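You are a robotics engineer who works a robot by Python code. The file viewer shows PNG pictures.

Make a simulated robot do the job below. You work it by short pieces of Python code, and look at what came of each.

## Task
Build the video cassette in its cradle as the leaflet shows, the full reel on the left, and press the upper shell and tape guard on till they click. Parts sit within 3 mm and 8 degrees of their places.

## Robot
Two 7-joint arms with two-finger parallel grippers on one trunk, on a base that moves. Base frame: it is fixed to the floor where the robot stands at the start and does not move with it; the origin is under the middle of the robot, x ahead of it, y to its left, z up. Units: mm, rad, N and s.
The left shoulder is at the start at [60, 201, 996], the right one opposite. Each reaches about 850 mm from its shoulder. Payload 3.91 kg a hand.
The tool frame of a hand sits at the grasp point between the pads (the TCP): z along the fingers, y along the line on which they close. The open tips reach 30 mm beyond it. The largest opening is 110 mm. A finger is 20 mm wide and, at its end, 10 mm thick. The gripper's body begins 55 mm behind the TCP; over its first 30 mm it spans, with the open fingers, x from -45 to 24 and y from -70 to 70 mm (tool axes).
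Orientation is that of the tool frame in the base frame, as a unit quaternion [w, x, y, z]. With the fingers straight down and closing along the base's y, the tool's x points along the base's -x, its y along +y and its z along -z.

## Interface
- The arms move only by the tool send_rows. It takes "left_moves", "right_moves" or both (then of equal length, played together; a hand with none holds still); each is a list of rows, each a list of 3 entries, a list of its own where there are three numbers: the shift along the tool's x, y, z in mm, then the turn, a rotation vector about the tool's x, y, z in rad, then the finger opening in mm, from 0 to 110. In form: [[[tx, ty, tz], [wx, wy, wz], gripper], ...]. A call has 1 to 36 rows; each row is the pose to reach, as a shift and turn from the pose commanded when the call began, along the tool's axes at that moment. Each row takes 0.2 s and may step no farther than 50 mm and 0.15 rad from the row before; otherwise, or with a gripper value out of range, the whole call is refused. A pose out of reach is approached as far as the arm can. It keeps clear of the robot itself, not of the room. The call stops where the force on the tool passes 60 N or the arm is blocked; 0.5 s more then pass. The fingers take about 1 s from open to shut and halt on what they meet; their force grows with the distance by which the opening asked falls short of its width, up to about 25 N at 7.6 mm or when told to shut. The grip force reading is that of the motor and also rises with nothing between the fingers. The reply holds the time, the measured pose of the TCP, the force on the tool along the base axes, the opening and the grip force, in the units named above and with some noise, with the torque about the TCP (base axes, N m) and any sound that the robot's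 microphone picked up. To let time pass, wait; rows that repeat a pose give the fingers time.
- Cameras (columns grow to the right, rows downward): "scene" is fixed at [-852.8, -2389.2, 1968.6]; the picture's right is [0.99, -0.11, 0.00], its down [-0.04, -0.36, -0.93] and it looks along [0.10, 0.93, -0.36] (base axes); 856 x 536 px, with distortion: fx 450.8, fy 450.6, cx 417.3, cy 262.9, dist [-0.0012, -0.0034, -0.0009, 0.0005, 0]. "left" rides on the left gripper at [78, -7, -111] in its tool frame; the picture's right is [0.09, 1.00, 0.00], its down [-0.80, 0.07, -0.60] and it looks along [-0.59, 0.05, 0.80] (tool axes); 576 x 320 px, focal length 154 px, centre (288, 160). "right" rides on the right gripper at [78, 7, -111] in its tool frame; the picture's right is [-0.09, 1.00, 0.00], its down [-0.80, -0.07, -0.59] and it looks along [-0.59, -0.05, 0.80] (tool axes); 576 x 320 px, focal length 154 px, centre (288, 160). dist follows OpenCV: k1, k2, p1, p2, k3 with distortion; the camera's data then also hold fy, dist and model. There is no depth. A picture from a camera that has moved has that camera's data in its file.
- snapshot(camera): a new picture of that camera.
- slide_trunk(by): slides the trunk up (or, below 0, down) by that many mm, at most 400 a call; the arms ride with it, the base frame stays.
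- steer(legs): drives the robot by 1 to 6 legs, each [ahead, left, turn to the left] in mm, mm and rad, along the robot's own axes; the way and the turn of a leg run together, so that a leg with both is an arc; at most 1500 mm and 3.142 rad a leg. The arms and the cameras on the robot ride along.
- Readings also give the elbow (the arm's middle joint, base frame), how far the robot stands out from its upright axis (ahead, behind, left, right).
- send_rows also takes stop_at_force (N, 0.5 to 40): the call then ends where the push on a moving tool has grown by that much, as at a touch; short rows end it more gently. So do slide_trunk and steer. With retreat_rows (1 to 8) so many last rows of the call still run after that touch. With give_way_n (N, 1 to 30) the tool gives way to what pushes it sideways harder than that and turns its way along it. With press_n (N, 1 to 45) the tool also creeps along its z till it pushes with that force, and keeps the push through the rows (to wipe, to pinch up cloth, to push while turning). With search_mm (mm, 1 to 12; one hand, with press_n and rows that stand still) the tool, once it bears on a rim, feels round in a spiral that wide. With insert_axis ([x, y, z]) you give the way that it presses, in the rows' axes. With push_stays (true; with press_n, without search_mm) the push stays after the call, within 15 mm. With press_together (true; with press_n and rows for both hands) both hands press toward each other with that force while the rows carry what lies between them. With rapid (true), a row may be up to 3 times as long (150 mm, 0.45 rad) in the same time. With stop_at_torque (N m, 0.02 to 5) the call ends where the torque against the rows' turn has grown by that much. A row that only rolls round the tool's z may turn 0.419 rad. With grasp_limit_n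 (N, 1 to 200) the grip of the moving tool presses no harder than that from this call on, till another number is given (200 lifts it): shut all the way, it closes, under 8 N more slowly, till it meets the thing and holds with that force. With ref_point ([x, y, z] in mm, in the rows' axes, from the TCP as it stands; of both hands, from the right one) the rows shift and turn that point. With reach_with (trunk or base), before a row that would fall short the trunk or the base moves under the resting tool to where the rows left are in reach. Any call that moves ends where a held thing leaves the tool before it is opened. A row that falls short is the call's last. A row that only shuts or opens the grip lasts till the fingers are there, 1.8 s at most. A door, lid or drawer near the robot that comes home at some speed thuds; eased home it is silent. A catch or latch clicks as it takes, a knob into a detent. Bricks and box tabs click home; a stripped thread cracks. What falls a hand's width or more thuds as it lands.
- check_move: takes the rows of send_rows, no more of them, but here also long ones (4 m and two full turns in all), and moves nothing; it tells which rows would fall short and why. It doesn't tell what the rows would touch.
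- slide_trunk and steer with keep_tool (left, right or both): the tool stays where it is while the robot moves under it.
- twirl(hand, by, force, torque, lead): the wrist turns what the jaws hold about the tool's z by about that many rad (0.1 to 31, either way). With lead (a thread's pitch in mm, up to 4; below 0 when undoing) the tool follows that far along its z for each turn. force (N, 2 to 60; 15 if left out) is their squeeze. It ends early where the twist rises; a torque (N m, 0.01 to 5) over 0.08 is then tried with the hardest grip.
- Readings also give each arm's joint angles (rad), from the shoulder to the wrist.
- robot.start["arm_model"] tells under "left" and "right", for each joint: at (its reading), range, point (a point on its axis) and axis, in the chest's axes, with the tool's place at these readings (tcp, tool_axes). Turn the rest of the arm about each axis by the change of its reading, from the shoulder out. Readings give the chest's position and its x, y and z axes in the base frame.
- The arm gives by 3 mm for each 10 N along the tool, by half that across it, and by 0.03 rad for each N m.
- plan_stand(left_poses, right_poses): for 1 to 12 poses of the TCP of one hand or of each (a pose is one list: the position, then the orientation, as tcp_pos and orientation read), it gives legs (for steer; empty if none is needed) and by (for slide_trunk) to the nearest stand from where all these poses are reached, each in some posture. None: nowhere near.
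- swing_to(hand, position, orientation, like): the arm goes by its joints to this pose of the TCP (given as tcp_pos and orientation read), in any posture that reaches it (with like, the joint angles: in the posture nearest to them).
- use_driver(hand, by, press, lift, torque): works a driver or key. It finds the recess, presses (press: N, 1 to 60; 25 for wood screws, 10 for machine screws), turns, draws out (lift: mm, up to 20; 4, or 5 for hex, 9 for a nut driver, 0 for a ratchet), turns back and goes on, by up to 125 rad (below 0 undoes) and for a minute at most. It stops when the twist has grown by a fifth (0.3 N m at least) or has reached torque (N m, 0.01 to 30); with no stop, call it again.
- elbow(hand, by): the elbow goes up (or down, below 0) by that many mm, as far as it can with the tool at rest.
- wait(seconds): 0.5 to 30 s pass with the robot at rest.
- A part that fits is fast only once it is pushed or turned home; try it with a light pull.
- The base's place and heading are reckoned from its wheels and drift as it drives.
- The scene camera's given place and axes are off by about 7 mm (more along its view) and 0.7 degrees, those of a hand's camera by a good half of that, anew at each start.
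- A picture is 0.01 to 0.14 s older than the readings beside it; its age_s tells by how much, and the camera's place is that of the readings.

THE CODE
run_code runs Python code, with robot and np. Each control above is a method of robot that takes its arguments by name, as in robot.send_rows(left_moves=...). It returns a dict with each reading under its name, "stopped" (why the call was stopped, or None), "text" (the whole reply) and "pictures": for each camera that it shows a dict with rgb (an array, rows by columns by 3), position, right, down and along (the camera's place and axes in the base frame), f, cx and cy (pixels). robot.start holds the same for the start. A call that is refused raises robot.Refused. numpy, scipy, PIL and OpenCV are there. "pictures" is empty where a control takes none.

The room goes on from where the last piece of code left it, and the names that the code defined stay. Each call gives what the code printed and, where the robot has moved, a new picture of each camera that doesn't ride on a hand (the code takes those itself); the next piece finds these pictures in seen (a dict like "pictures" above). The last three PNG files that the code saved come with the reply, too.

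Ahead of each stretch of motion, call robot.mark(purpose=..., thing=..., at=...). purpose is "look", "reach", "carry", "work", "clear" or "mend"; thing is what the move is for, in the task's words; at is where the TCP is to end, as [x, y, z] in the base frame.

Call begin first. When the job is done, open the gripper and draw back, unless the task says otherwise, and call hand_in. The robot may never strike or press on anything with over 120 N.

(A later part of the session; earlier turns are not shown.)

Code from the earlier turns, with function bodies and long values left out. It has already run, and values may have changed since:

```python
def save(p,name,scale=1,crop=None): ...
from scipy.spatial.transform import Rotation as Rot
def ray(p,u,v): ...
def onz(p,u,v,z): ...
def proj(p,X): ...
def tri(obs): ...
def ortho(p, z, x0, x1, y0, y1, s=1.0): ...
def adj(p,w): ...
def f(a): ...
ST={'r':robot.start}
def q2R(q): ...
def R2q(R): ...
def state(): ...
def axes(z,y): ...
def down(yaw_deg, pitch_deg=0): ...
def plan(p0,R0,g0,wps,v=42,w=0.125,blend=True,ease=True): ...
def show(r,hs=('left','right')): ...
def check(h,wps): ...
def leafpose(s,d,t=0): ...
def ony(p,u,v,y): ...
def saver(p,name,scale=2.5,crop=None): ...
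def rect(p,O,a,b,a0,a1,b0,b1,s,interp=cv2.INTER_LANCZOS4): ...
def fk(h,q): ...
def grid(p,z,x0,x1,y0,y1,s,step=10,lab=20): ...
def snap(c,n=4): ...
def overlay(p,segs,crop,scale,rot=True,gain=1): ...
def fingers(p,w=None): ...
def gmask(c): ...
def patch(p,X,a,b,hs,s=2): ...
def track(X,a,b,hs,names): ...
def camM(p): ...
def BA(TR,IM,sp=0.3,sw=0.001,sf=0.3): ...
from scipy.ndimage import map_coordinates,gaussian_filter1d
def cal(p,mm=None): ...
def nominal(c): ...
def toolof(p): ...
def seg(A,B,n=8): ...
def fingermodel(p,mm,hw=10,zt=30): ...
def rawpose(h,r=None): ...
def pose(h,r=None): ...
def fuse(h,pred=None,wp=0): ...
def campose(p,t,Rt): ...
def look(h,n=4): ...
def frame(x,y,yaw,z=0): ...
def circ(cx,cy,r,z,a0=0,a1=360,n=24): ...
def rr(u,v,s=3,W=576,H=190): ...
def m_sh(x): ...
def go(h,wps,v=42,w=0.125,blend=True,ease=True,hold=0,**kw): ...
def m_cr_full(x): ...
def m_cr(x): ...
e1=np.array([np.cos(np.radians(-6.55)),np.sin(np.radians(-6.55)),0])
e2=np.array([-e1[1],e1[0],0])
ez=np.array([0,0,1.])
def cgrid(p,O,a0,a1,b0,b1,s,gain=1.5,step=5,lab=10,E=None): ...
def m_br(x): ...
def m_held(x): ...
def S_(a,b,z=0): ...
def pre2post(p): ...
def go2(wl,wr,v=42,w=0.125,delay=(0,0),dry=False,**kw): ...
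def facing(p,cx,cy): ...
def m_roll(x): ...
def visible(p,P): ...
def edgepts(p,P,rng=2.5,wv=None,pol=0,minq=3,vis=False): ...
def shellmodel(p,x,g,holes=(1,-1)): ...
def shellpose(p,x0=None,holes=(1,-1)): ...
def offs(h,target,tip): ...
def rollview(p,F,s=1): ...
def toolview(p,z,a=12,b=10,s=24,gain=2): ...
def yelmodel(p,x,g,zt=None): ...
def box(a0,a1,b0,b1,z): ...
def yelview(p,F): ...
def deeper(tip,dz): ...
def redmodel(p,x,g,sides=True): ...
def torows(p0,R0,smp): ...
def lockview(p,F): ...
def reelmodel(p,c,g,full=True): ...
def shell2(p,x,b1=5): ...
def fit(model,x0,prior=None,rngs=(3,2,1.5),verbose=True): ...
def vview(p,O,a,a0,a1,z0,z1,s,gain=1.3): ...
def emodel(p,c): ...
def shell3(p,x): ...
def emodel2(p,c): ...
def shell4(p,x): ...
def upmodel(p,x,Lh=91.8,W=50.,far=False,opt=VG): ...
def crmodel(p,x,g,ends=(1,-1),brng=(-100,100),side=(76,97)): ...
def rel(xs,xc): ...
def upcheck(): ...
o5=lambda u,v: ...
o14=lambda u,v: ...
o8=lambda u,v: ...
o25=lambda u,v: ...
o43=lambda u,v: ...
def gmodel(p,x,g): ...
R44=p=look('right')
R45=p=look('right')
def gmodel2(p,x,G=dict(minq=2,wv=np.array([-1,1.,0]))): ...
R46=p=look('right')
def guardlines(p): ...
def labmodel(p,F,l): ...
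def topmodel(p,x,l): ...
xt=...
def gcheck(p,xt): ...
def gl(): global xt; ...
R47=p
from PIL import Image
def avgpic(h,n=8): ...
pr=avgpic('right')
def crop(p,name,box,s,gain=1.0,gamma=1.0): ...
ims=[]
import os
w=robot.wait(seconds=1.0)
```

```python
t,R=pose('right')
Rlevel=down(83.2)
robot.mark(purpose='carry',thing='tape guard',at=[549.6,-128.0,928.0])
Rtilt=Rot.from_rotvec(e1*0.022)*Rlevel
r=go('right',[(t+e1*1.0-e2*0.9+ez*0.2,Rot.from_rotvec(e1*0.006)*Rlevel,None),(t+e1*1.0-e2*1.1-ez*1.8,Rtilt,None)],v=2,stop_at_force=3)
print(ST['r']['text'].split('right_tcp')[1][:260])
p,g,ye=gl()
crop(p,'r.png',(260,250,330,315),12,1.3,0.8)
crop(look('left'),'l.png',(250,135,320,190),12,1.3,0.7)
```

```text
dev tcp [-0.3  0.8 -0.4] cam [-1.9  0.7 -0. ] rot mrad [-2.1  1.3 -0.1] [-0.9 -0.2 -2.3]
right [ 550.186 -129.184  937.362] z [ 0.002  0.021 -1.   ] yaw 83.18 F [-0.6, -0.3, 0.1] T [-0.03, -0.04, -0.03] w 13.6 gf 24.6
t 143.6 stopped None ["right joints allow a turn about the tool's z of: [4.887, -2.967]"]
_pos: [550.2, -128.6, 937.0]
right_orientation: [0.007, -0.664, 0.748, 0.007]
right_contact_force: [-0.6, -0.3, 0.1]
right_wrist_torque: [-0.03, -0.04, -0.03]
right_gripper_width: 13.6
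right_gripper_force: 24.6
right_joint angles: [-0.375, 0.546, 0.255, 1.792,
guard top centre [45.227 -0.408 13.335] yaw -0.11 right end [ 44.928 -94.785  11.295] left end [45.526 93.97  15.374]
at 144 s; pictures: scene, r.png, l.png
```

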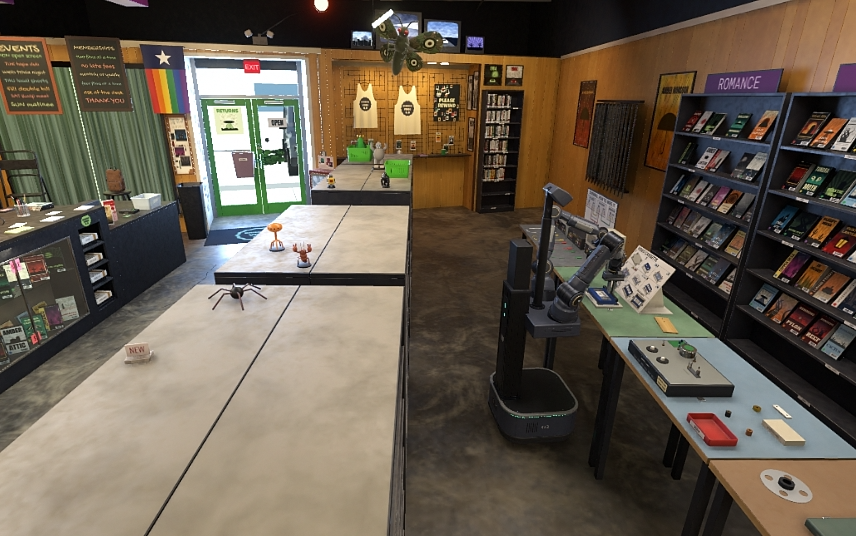

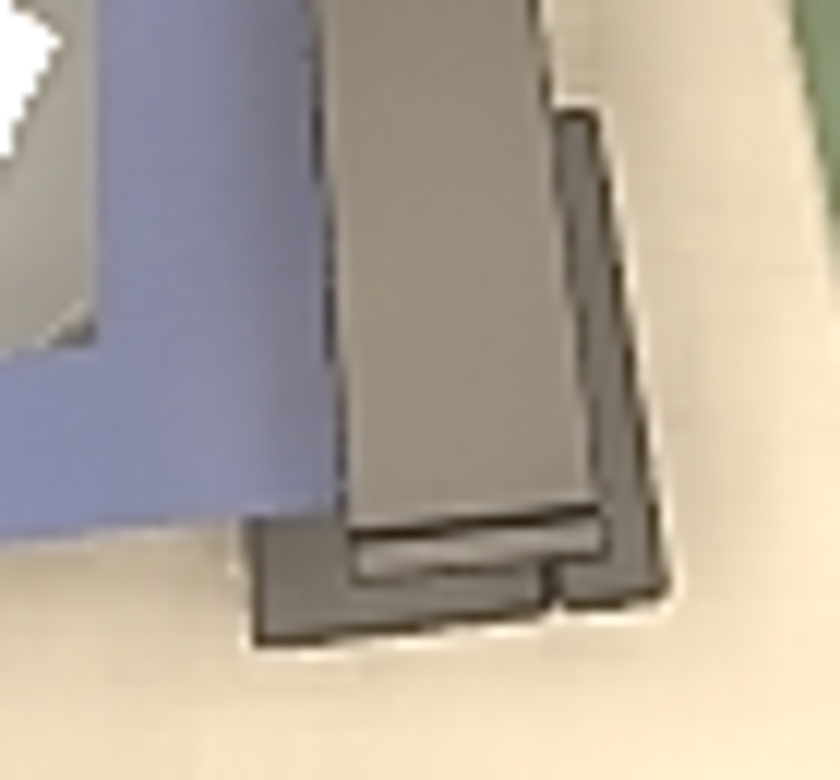

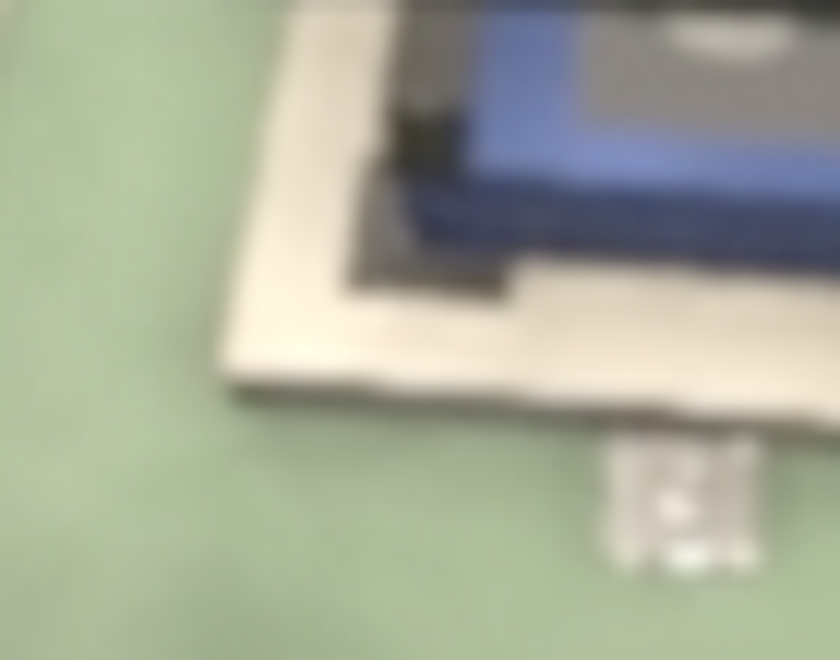

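```python
t,R=pose('right')
xt0=xt.copy()
r=go('right',[(t+e1*0.4+e2*1.8,Rtilt,None)],v=0.6,ease=False,stop_at_force=2.5)
p,g,ye=gl(); print(xt0,xt)
crop(p,'r.png',(260,250,330,315),12,1.3,0.8)
```

```text
dev tcp [ 0.6  0.5 -0.4] cam [-1.1  0.1 -0.3] rot mrad [-2.1  1.3 -0.1] [-3.6  1.  -0.5]
right [ 550.723 -127.362  937.277] z [ 0.002  0.021 -1.   ] yaw 83.2 F [0.7, 0.2, -0.1] T [-0.01, 0.0, 0.06] w 13.6 gf 24.9
t 144.6 stopped None ["right joints allow a turn about the tool's z of: [4.887, -2.967]"]
guard top centre [45.791  0.19  14.182] yaw -0.34 right end [ 45.108 -94.186  12.175] left end [46.474 94.567 16.188]
[ 505.346 -122.052   -6.637  898.324] [ 505.228 -120.964   -6.39   897.392]
at 145 s; pictures: scene, r.png
```

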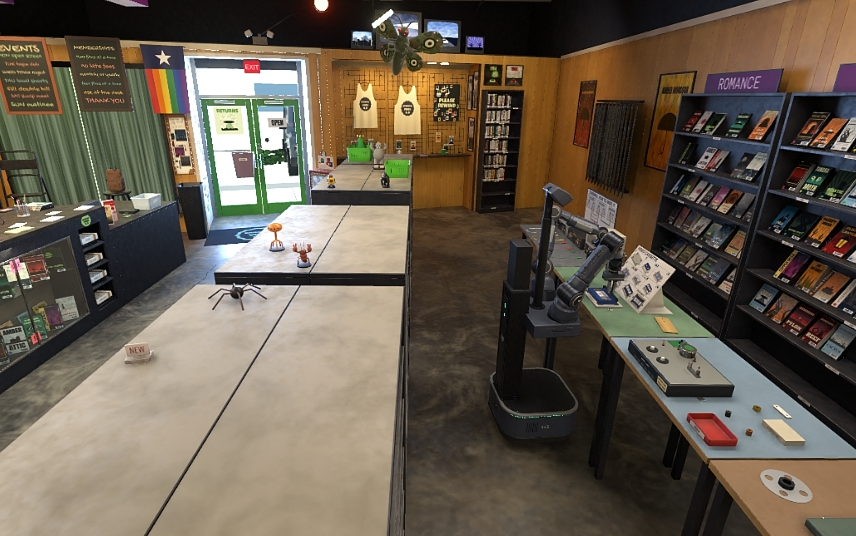

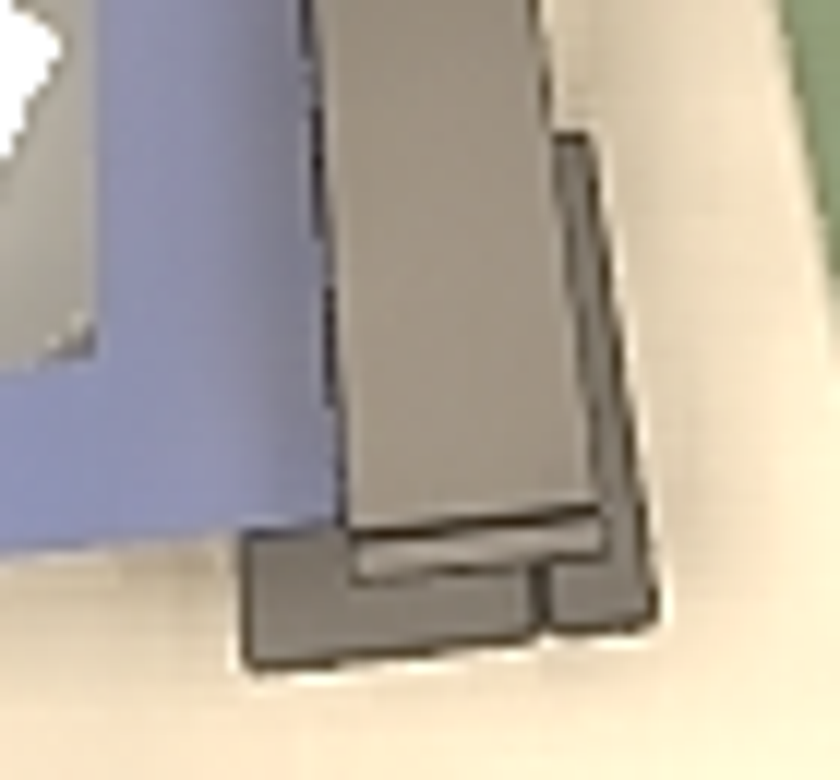

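```python
t,R=pose('right')
xt0=xt.copy()
Rlevel=down(83.4)
r=go('right',[(t-ez*4.5,Rtilt,None),(t-ez*8.5+e2*0.6,Rlevel,None)],v=1.5,stop_at_force=3.5)
p,g,ye=gl(); print(xt0,xt)
crop(p,'r.png',(260,250,330,315),12,1.3,0.8)
crop(look('left'),'l.png',(250,135,320,190),12,1.3,0.7)
```

```text
dev tcp [-0.4  0.9  0.1] cam [-1.4 -0.7  2.1] rot mrad [-0.2 -2.8  2. ] [-3.1 -3.9  0.3]
right [ 550.569 -126.742  929.061] z [ 0.001 -0.    -1.   ] yaw 83.42 F [0.8, -0.7, 1.1] T [0.04, -0.01, -0.05] w 13.6 gf 24.8
t 146.8 stopped None ["right joints allow a turn about the tool's z of: [4.887, -2.967]"]
guard top centre [46.06   0.715  6.613] yaw -0.14 right end [ 45.706 -93.685   6.642] left end [46.413 95.114  6.584]
[ 505.228 -120.964   -6.39   897.392] [ 504.708 -121.406   -6.369  896.718]
at 147 s; pictures: scene, r.png, l.png
```

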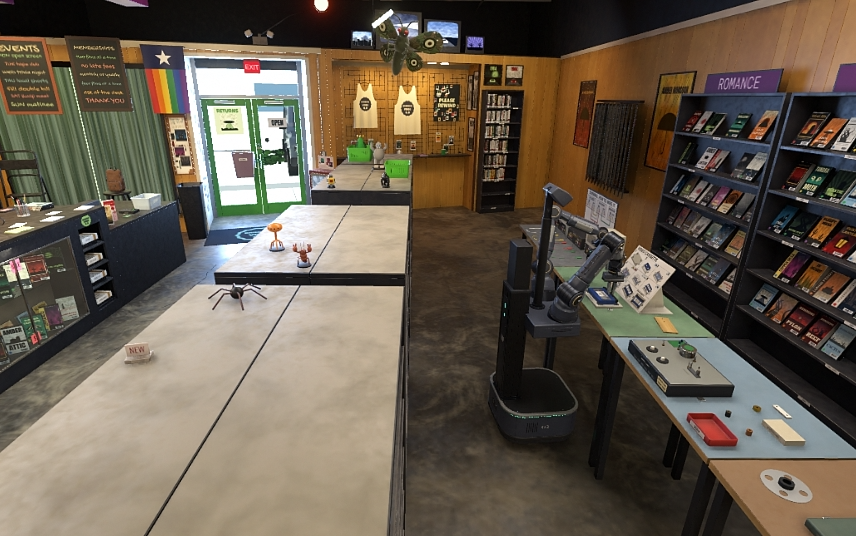

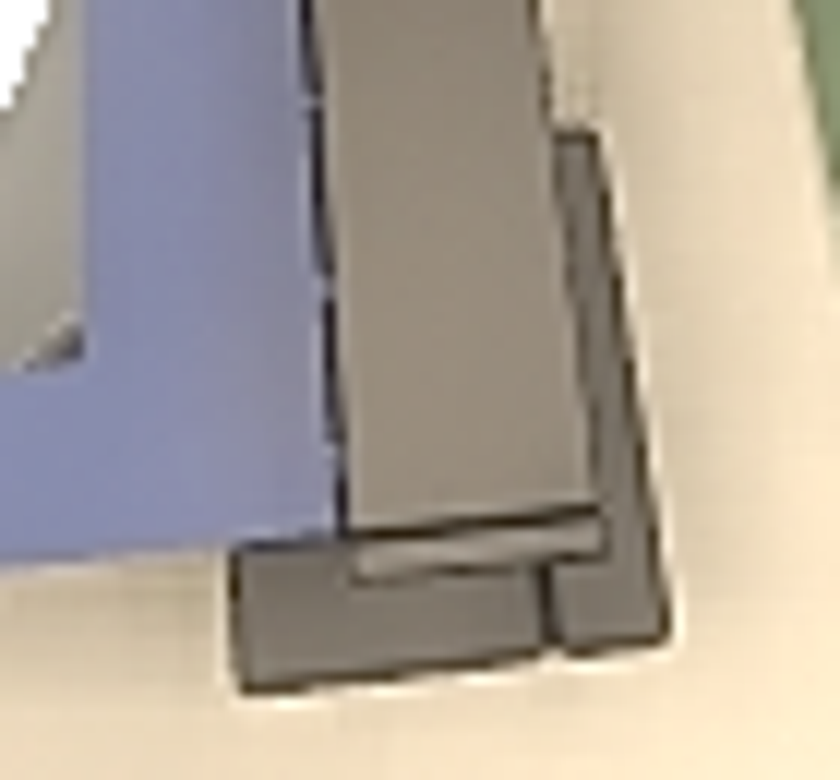

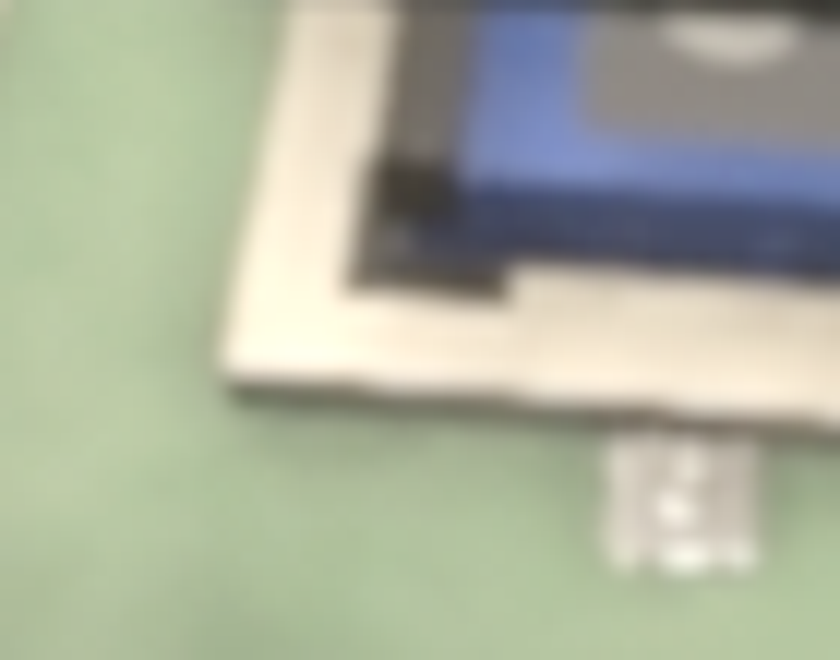

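```python
t,R=pose('right')
r=go('right',[(t-ez*1.8-e1*0.4-e2*0.3,Rlevel,None)],v=0.9,ease=False,stop_at_force=3)
p,g,ye=gl(); print(xt)
crop(p,'r.png',(260,250,330,315),12,1.3,0.8)
crop(p,'r2.png',(250,130,330,210),10,1.5,0.7)
```

```text
dev tcp [0.2 0.6 1.6] cam [-0.6  0.6  2.6] rot mrad [1.5 1.3 2. ] [ 0.2 -0.3  2.1]
right [ 549.929 -126.375  929.36 ] z [-0.001  0.001 -1.   ] yaw 83.52 F [1.1, -0.4, 1.5] T [0.0, 0.04, 0.01] w 13.6 gf 25.3
t 147.7 stopped stopped in row 2 (right hand): the force on the tool changed by as much as was asked; the commanded pose now lies on the row's line, as far along as the tool got ["right joints allow a turn about the tool's z of: [4.887, -2.967]", "stopped in row 2 (right hand): the force on the tool changed by as much as was asked; the commanded pose now lies on the row's line, as far along as the tool got"]
guard top centre [46.062  0.185  6.211] yaw -0.03 right end [ 45.891 -94.215   6.137] left end [46.233 94.585  6.284]
[ 504.088 -120.471   -6.38   897.42 ]
at 148 s; pictures: scene, r.png, r2.png
```

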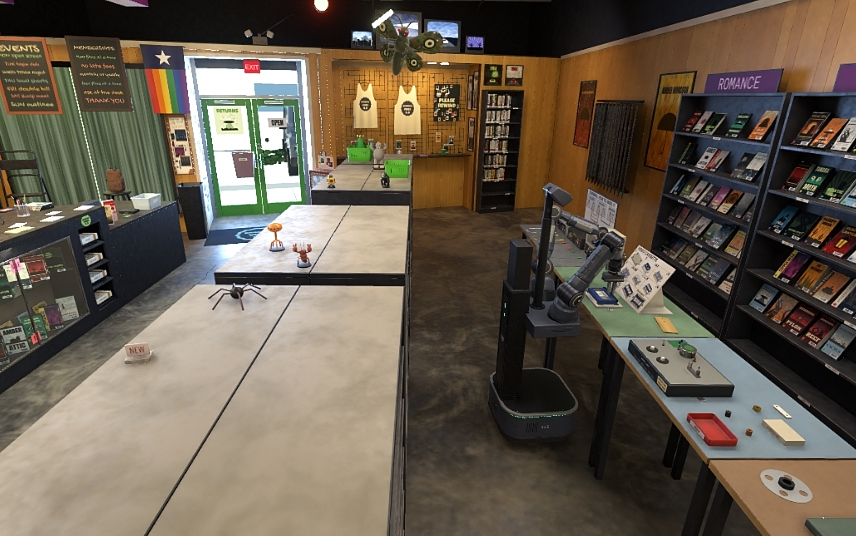

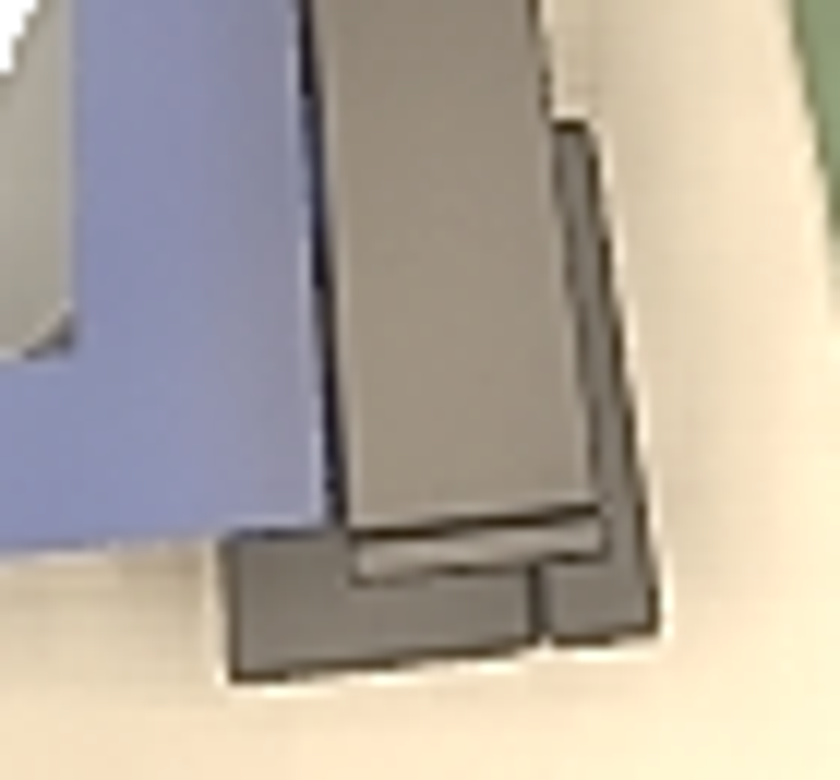

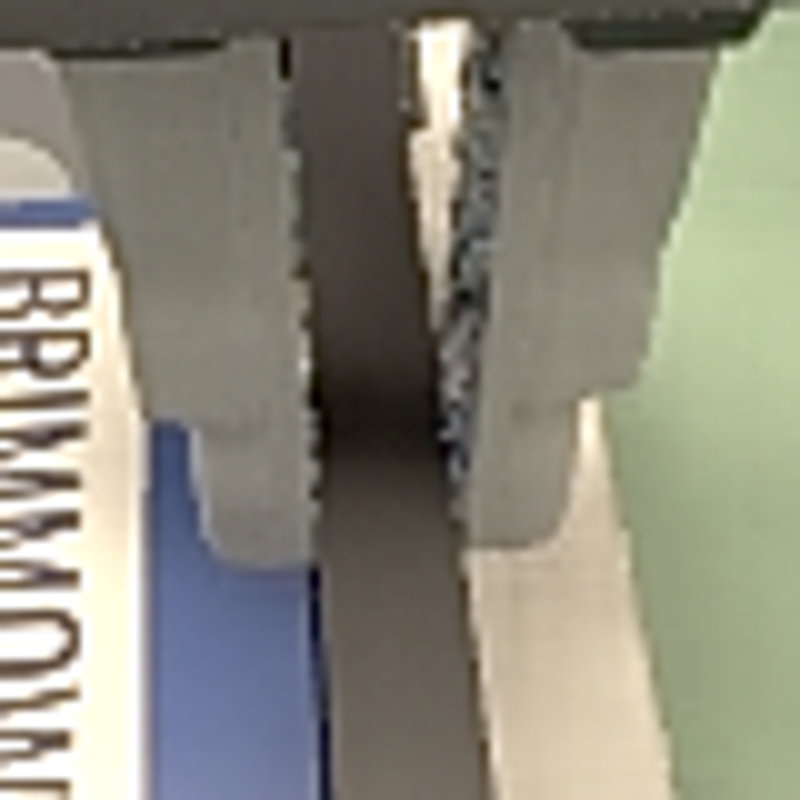

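```python
t,R=pose('right')
t1=t+ez*0.4-e1*0.7
r=go('right',[(t1,Rlevel,None)],v=0.6,ease=False,stop_at_force=3)
p,g,ye=gl(); print(xt)
crop(p,'r0.png',(260,250,330,315),12,1.3,0.8)
if 45.1<g[0]<46.3:
    robot.mark(purpose='clear',thing='tape guard',at=[float(v) for v in t1])
    r=go('right',[(None,None,22)])
    R48=look('right')
    crop(R48,'r.png',(230,130,360,320),5,1.3,0.8)
    crop(look('left'),'l.png',(250,135,320,190),12,1.3,0.7)
```

```text
dev tcp [ 1.  -0.  -0.8] cam [ 0.2 -0.   0.2] rot mrad [1.5 1.3 2. ] [-0.3  0.   2. ]
right [ 549.379 -126.297  929.692] z [-0.  0. -1.] yaw 83.43 F [-0.3, 0.1, -0.2] T [0.02, 0.01, 0.01] w 13.6 gf 24.7
t 148.3 stopped None ["right joints allow a turn about the tool's z of: [4.887, -2.967]"]
guard top centre [46.052  0.204  6.24 ] yaw -0.01 right end [ 45.912 -94.195   6.228] left end [46.193 94.604  6.252]
[ 503.565 -120.347   -6.487  897.722]
  dev tcp [ 1.4  0.3 -0.5] cam [ 1.3 -0.7  0.6] rot mrad [0.  2.7 1.5] [-0.9  2.1 -0.7]
right [ 549.714 -126.346  929.707] z [-0.001  0.    -1.   ] yaw 83.43 F [0.1, 0.1, 0.3] T [0.05, -0.04, 0.01] w 21.4 gf 0.1
t 149.4 stopped None ["right joints allow a turn about the tool's z of: [4.887, -2.967]"]
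at 149 s; pictures: scene, r0.png, r.png, l.png
```

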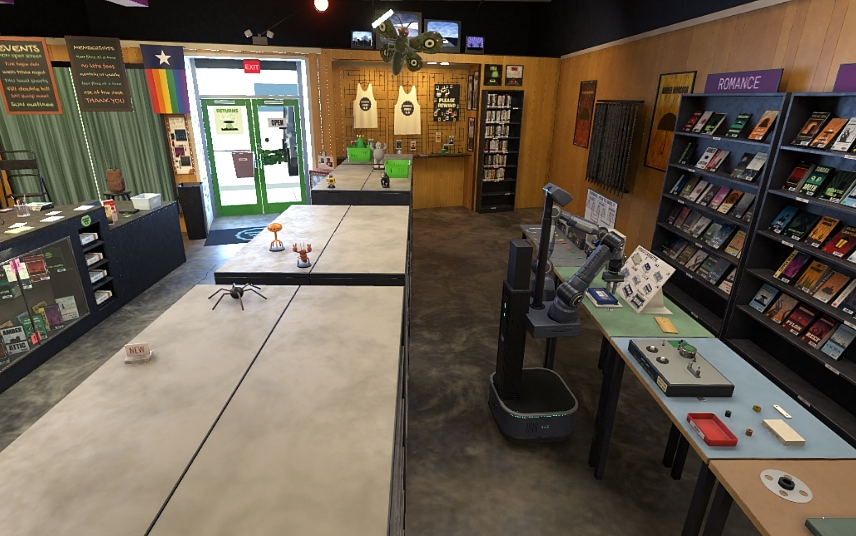

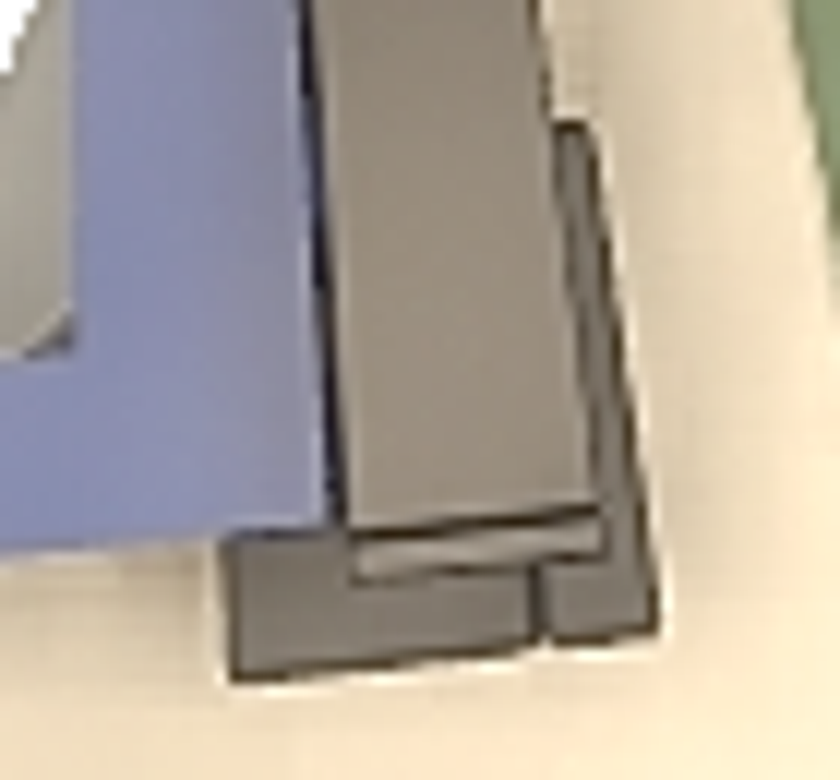

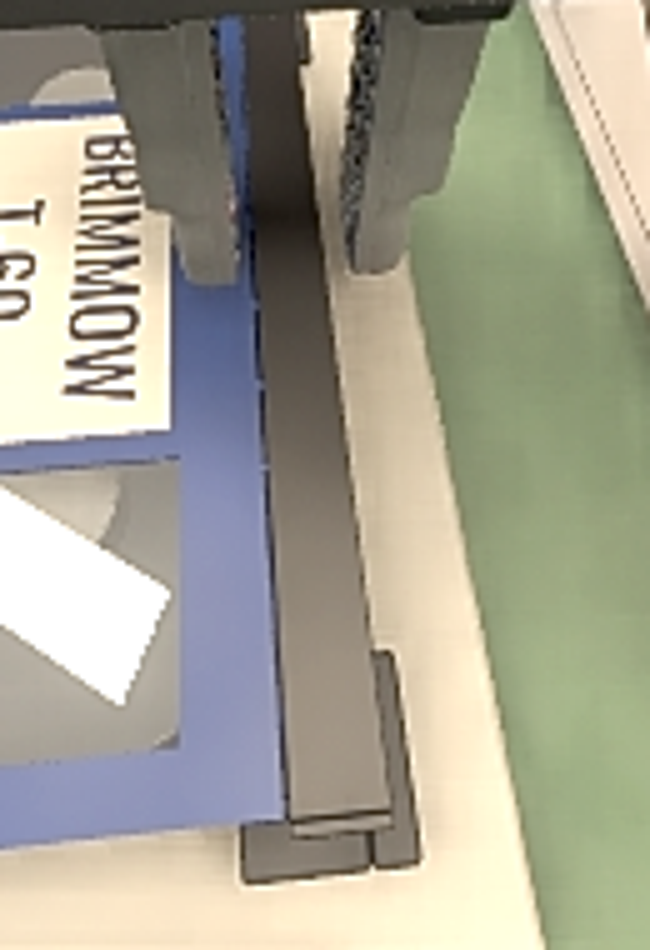

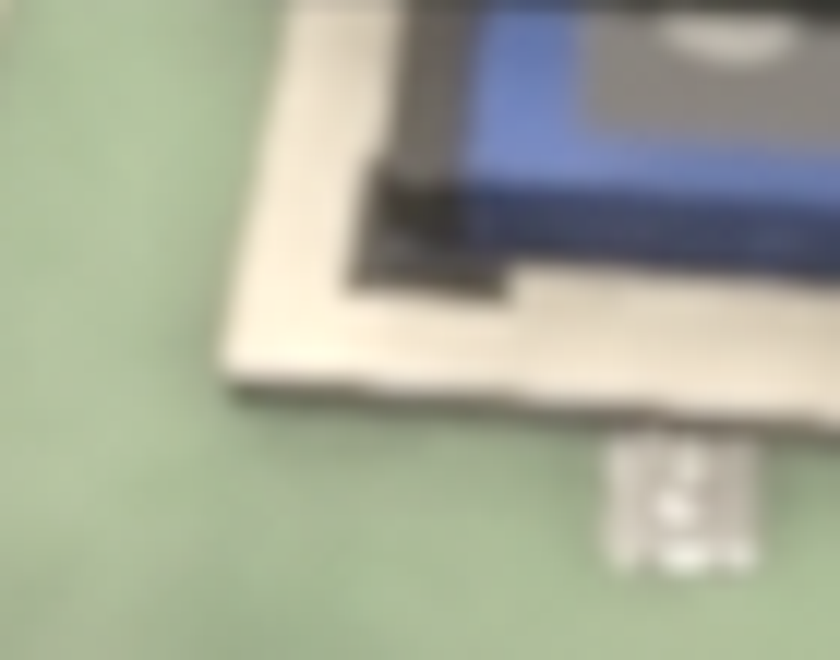

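```python
pr=avgpic('right',6)
p,g,ye=gl(); print(xt)
Ft=frame(*xt)
print(type(Ft))
yaw=np.radians(xt[2]); E1=np.array([np.cos(yaw),np.sin(yaw),0]); E2=np.array([-np.sin(yaw),np.cos(yaw),0]); Ot=np.array([xt[0],xt[1],xt[3]])
def prof(p,O,pts):
    uv=np.array([proj(p,O+q) for q in pts]); 
    im=p['rgb'].astype(float)
    return np.stack([map_coordinates(im[...,k],[uv[:,1],uv[:,0]],order=1) for k in range(3)],1)
def strip(p,O,a0,a1,b0,b1,s):
    A,B=np.meshgrid(np.arange(a0,a1,1/s),np.arange(b1,b0,-1/s))
    P=O+A[...,None]*E1+B[...,None]*E2
    d=P-np.array(p['position']); z=d@np.array(p['along'])
    u=p['cx']+p['f']*(d@np.array(p['right']))/z; v=p['cy']+p['f']*(d@np.array(p['down']))/z
    return u,v
u,v=strip(pr,Ot,30,31,-50,-49,1); print(u,v,proj(pr,Ot+30*E1-49*E2))
try:
    im=cgrid(pr,Ot,25,65,-105,-60,20,1.4,5)
    print(type(im))
except Exception as ex_: print(ex_)
```

```text
guard top centre [46.287  0.247  6.457] yaw 0.02 right end [ 46.202 -94.153   6.461] left end [46.372 94.647  6.453]
[ 503.65  -120.392   -6.514  897.521]
<class 'function'>
[[302.136]] [[91.025]] [302.136  91.025]
<class 'numpy.ndarray'>
at 149 s; pictures: none, as the robot has not moved
```

```python
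im=cgrid(pr,Ot,28,62,-102,-62,22,1.4,2,E=(E1,E2)) if True else None
im2=cgrid(pr,Ot,28,62,-50,-10,22,1.6,2,E=(E1,E2))
print(im.shape,im2.shape)
Image.fromarray(np.hstack([im,im2]).astype(np.uint8)).save('g.png')
def edges_a(p,O,b,a0=34,a1=58):
    aa=np.arange(a0,a1,0.1)
    P=np.mean([prof(p,O,[a*E1+bb*E2 for a in aa]) for bb in np.arange(b-8,b+8.1,1)],0)
    return aa,P
for b in (-80,-50,-20,30,60):
    aa,P=edges_a(pr,Ot,b)
    print(b,[ (round(a,1),tuple(P[i].round().astype(int))) for i,a in enumerate(aa) if i%10==0 and (36<=a<=41.1 or 51<=a<=56.1)])
```

```text
(748, 880, 3) (748, 880, 3)
-80 [(np.float64(36.0), (np.int64(95), np.int64(97), np.int64(123))), (np.float64(37.0), (np.int64(99), np.int64(101), np.int64(124))), (np.float64(38.0), (np.int64(81), np.int64(80), np.int64(95))), (np.float64(39.0), (np.int64(61), np.int64(56), np.int64(55))), (np.float64(40.0), (np.int64(104), np.int64(96), np.int64(85))), (np.float64(41.0), (np.int64(102), np.int64(92), np.int64(80))), (np.float64(51.0), (np.int64(102), np.int64(93), np.int64(80))), (np.float64(52.0), (np.int64(104), np.int64(95), np.int64(82))), (np.float64(53.0), (np.int64(85), np.int64(77), np.int64(65))), (np.float64(54.0), (np.int64(80), np.int64(72), np.int64(62))), (np.float64(55.0), (np.int64(85), np.int64(77), np.int64(66))), (np.float64(56.0), (np.int64(72), np.int64(62), np.int64(48)))]
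-50 [(np.float64(36.0), (np.int64(80), np.int64(85), np.int64(115))), (np.float64(37.0), (np.int64(84), np.int64(88), np.int64(116))), (np.float64(38.0), (np.int64(69), np.int64(70), np.int64(89))), (np.float64(39.0), (np.int64(48), np.int64(45), np.int64(49))), (np.float64(40.0), (np.int64(78), np.int64(72), np.int64(66))), (np.float64(41.0), (np.int64(76), np.int64(68), np.int64(59))), (np.float64(51.0), (np.int64(72), np.int64(65), np.int64(56))), (np.float64(52.0), (np.int64(71), np.int64(64), np.int64(54))), (np.float64(53.0), (np.int64(67), np.int64(58), np.int64(45))), (np.float64(54.0), (np.int64(133), np.int64(121), np.int64(103))), (np.float64(55.0), (np.int64(137), np.int64(124), np.int64(102))), (np.float64(56.0), (np.int64(137), np.int64(124), np.int64(101)))]
-20 [(np.float64(36.0), (np.int64(45), np.int64(53), np.int64(81))), (np.float64(37.0), (np.int64(49), np.int64(55), np.int64(82))), (np.float64(38.0), (np.int64(41), np.int64(46), np.int64(65))), (np.float64(39.0), (np.int64(23), np.int64(24), np.int64(32))), (np.float64(40.0), (np.int64(43), np.int64(40), np.int64(39))), (np.float64(41.0), (np.int64(43), np.int64(38), np.int64(34))), (np.float64(51.0), (np.int64(43), np.int64(38), np.int64(33))), (np.float64(52.0), (np.int64(42), np.int64(36), np.int64(30))), (np.float64(53.0), (np.int64(45), np.int64(38), np.int64(28))), (np.float64(54.0), (np.int64(105), np.int64(95), np.int64(81))), (np.float64(55.0), (np.int64(115), np.int64(104), np.int64(86))), (np.float64(56.0), (np.int64(115), np.int64(102), np.int64(83)))]
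30 [(np.float64(36.0), (np.int64(39), np.int64(45), np.int64(62))), (np.float64(37.0), (np.int64(37), np.int64(44), np.int64(66))), (np.float64(38.0), (np.int64(35), np.int64(41), np.int64(61))), (np.float64(39.0), (np.int64(30), np.int64(33), np.int64(46))), (np.float64(40.0), (np.int64(29), np.int64(29), np.int64(34))), (np.float64(41.0), (np.int64(28), np.int64(25), np.int64(24))), (np.float64(51.0), (np.int64(26), np.int64(22), np.int64(18))), (np.float64(52.0), (np.int64(24), np.int64(19), np.int64(13))), (np.float64(53.0), (np.int64(33), np.int64(27), np.int64(17))), (np.float64(54.0), (np.int64(102), np.int64(93), np.int64(79))), (np.float64(55.0), (np.int64(124), np.int64(113), np.int64(95))), (np.float64(56.0), (np.int64(122), np.int64(110), np.int64(90)))]
60 [(np.float64(36.0), (np.int64(40), np.int64(51), np.int64(81))), (np.float64(37.0), (np.int64(40), np.int64(51), np.int64(82))), (np.float64(38.0), (np.int64(42), np.int64(51), np.int64(78))), (np.float64(39.0), (np.int64(41), np.int64(47), np.int64(66))), (np.float64(40.0), (np.int64(36), np.int64(38), np.int64(47))), (np.float64(41.0), (np.int64(30), np.int64(29), np.int64(31))), (np.float64(51.0), (np.int64(35), np.int64(31), np.int64(27))), (np.float64(52.0), (np.int64(34), np.int64(30), np.int64(26))), (np.float64(53.0), (np.int64(33), np.int64(29), np.int64(25))), (np.float64(54.0), (np.int64(42), np.int64(38), np.int64(33))), (np.float64(55.0), (np.int64(47), np.int64(42), np.int64(35))), (np.float64(56.0), (np.int64(50), np.int64(43), np.int64(32)))]
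at 149 s; pictures: g.png
```

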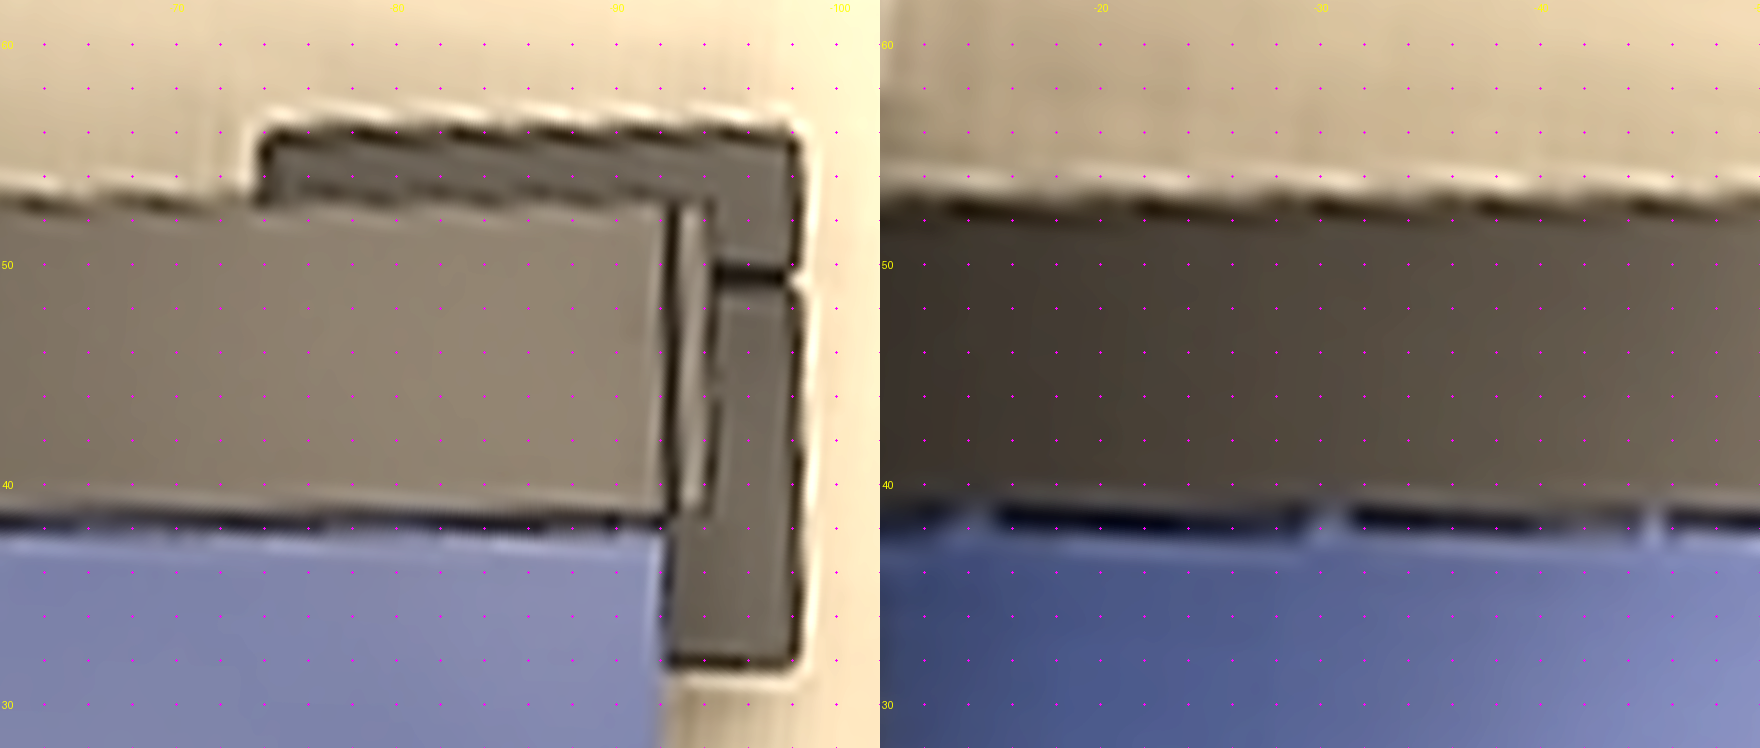

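```python
t,R=pose('right')
rel_=np.array([(t-Ot)@E1,(t-Ot)@E2,t[2]-Ot[2]]); print(rel_)
tp=Ot+47.6*E1+0*E2; tp[2]=926.0
robot.mark(purpose='work',thing='tape guard',at=[float(tp[0]),float(tp[1]),928.0])
th=tp.copy(); th[2]=936.5
r=go('right',[(t+ez*5.5,Rlevel,22),(th,Rlevel,0)],v=3,hold=2)
R49=look('right'); crop(R49,'r.png',(230,130,360,320),5,1.3,0.8)
td=tp.copy(); td[2]=920
r=go('right',[(td,Rlevel,None)],v=1.6,ease=False,stop_at_force=20)
print(ST['r']['text'].split('stands out')[1])
R50=look('right'); crop(R50,'r2.png',(230,130,360,320),5,1.3,0.8)
```

```text
[46.442 -0.69  32.187]
  dev tcp [ 1.3 -0.4 -0.3] cam [ 1.1  0.3 -0.1] rot mrad [-3.2 -5.5  0.5] [-3.9 -4.5  0.5]
right [ 551.237 -125.81   936.447] z [ 0.001 -0.001 -1.   ] yaw 83.41 F [0.8, -0.4, 0.3] T [0.02, 0.01, -0.01] w 0.0 gf 18.4
t 150.9 stopped None ["right joints allow a turn about the tool's z of: [4.887, -2.967]"]
  dev tcp [1.3 1.5 9.8] cam [0.2 0.9 9.8] rot mrad [-3.2 -5.5  0.5] [-2.5 -6.1  1.5]
right [ 551.675 -124.582  929.801] z [ 0.006 -0.003 -1.   ] yaw 83.46 F [1.4, -0.3, 1.7] T [0.04, -0.05, 0.02] w 0.0 gf 18.6
t 153.7 stopped stopped in row 11 (right hand): the force on the tool changed by as much as was asked; the commanded pose now lies on the row's line, as far along as the tool got ["right joints allow a turn about the tool's z of: [4.887, -2.967]", 'heard: snap', "stopped in row 11 (right hand): the force on the tool changed by as much as was asked; the commanded pose now lies on the row's line, as far along as the tool got"]
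: [476.0, 287.0, 377.0, 300.0]
chest position: [152.8, -107.3, 994.1]
chest axes: [[1.0, -0.0014, -0.0016], [0.0014, 1.0, -0.0004], [0.0016, 0.0004, 1.0]]
heard: snap
stopped in row 11 (right hand): the force on the tool changed by as much as was asked; the commanded pose now lies on the row's line, as far along as the tool got
at 154 s; pictures: scene, r.png, r2.png
```

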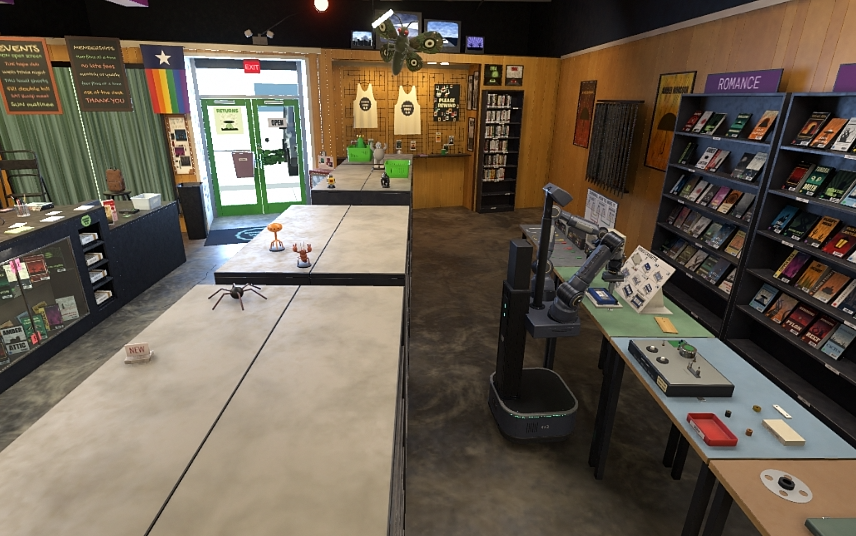

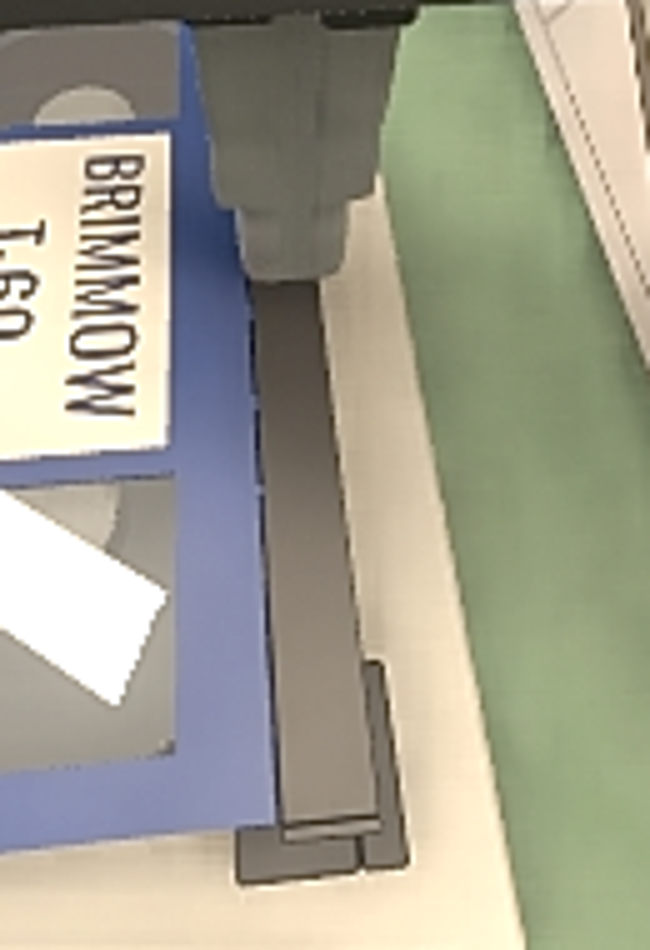

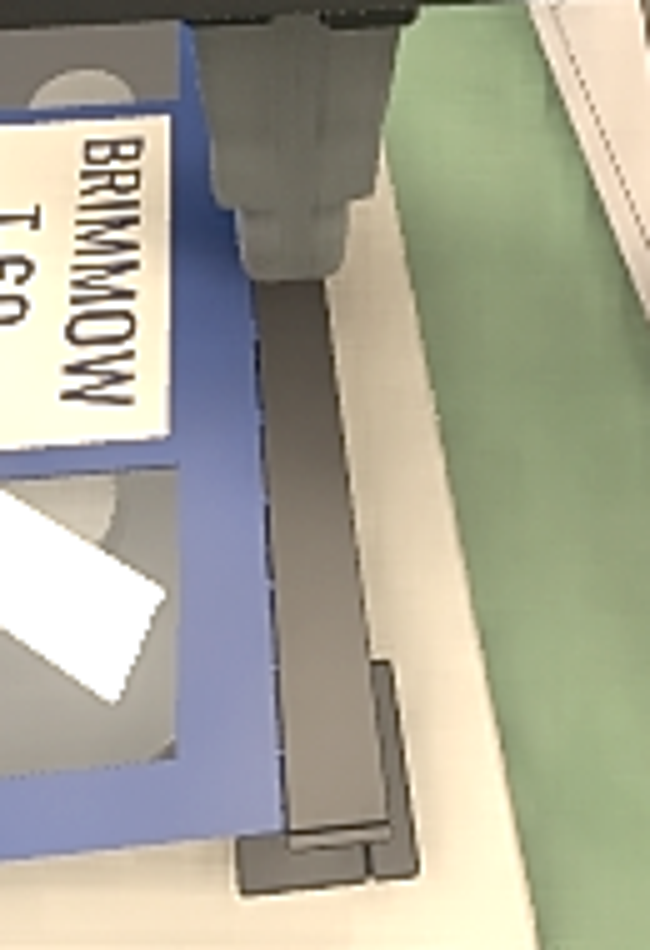

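```python
pr=avgpic('right',6)
p,g,ye=gl(); print(xt)
yaw=np.radians(xt[2]); E1=np.array([np.cos(yaw),np.sin(yaw),0]); E2=np.array([-np.sin(yaw),np.cos(yaw),0]); Ot=np.array([xt[0],xt[1],xt[3]])
im=cgrid(pr,Ot,28,62,-102,-62,22,1.4,2,E=(E1,E2))
im2=cgrid(pr,Ot,28,62,-40,0,22,1.6,2,E=(E1,E2))
Image.fromarray(np.hstack([im,im2]).astype(np.uint8)).save('g.png')
crop(avgpic('left'),'l.png',(250,135,320,190),12,1.3,0.7)
t,R=pose('right'); print((t-Ot)@E1,(t-Ot)@E2,t[2]-Ot[2])
```

```text
guard top centre [46.424  1.542  6.229] yaw 0.03 right end [ 46.359 -92.858   6.434] left end [46.49  95.941  6.025]
[ 505.494 -119.981   -6.504  897.84 ]
46.40406994322257 0.6594914860969882 31.961359454075364
at 154 s; pictures: g.png, l.png
```

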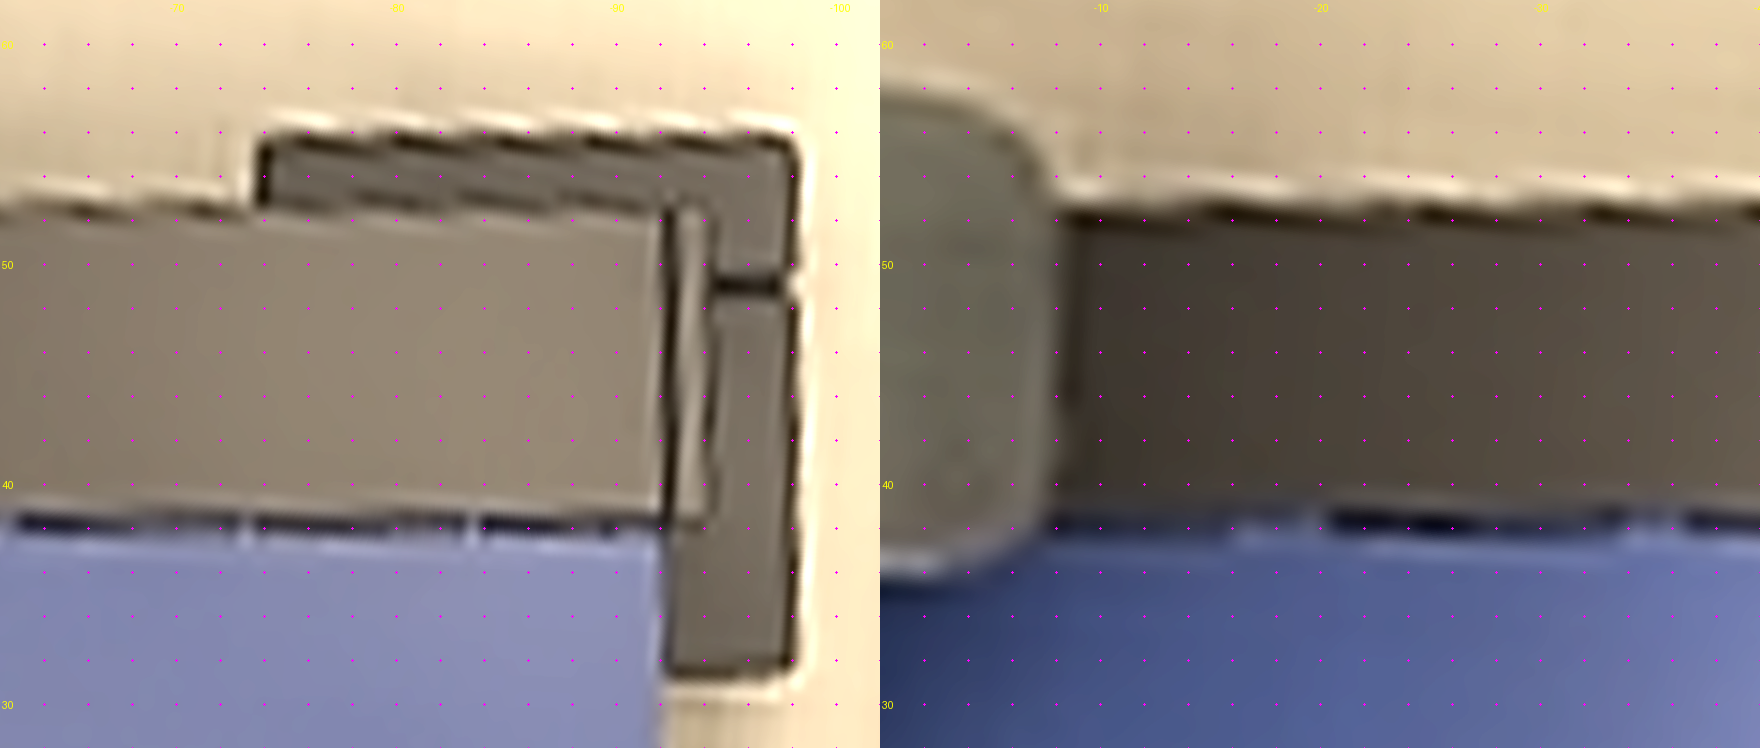

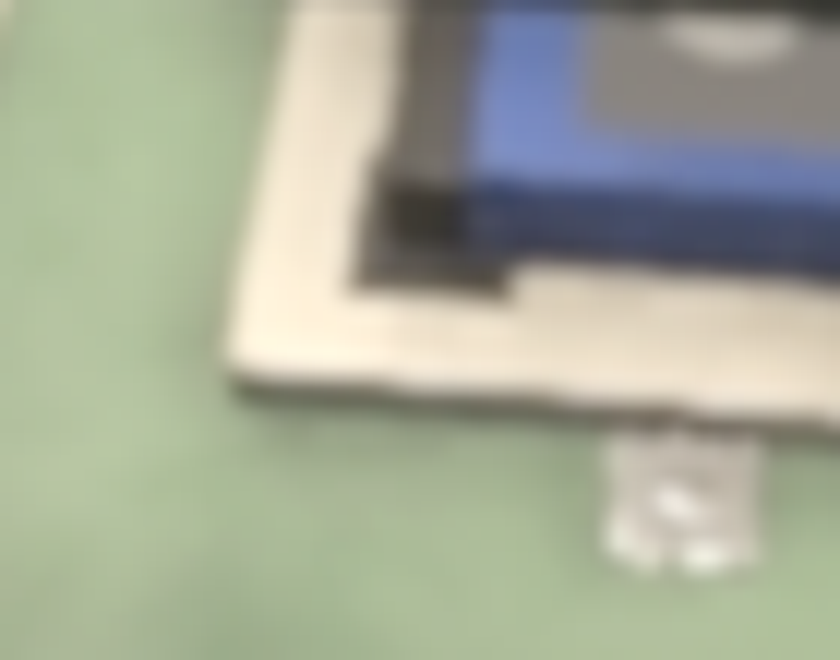

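```python
t,R=pose('right')
robot.mark(purpose='work',thing='tape guard',at=[float(v) for v in t+E1*3.5])
d=R.inv().apply(E1*3.5); d[2]=0
rows=[[[float(x) for x in d*k],[0,0,0],0] for k in (0,0.2,0.4,0.6,0.8,1.0)]
r=robot.send_rows(right_moves=rows,press_n=3); ST['r']=r
print(r['text'][r['text'].index('right_tcp'):])
pr=avgpic('right',4)
p,g,ye=gl(); print(xt)
yaw=np.radians(xt[2]); E1=np.array([np.cos(yaw),np.sin(yaw),0]); E2=np.array([-np.sin(yaw),np.cos(yaw),0]); Ot=np.array([xt[0],xt[1],xt[3]])
im=cgrid(pr,Ot,28,62,-102,-62,22,1.4,2,E=(E1,E2))
im2=cgrid(pr,Ot,28,62,-40,0,22,1.6,2,E=(E1,E2))
Image.fromarray(np.hstack([im,im2]).astype(np.uint8)).save('g.png')
saver(pr,'r.png',2,None)
```

```text
right_tcp_pos: [554.6, -125.4, 929.5]
right_orientation: [-0.001, -0.666, 0.746, -0.002]
right_contact_force: [-2.1, 0.3, 1.5]
right_wrist_torque: [0.0, 0.06, 0.02]
right_gripper_width: 0.0
right_gripper_force: 18.9
right_joint angles: [-0.391, 0.581, 0.243, 1.772, -0.487, 1.066, -0.555]
right_elbow: [383.8, -338.9, 1286.9]
right joints allow a turn about the tool's z of: [4.887, -2.967]
trunk travel left (down, up): [-440.0, 150.0]
robot x, y, heading: [153.2, -107.8, -0.006]
stands out: [476.0, 287.0, 377.0, 300.0]
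chest position: [152.5, -107.3, 994.3]
chest axes: [[1.0, -0.0016, -0.0014], [0.0016, 1.0, -0.0004], [0.0014, 0.0004, 1.0]]
guard top centre [47.325  1.297  6.4  ] yaw 0.15 right end [ 47.455 -93.103   6.604] left end [47.195 95.697  6.195]
[ 504.636 -119.538   -6.622  897.669]
at 155 s; pictures: scene, g.png, r.png
```

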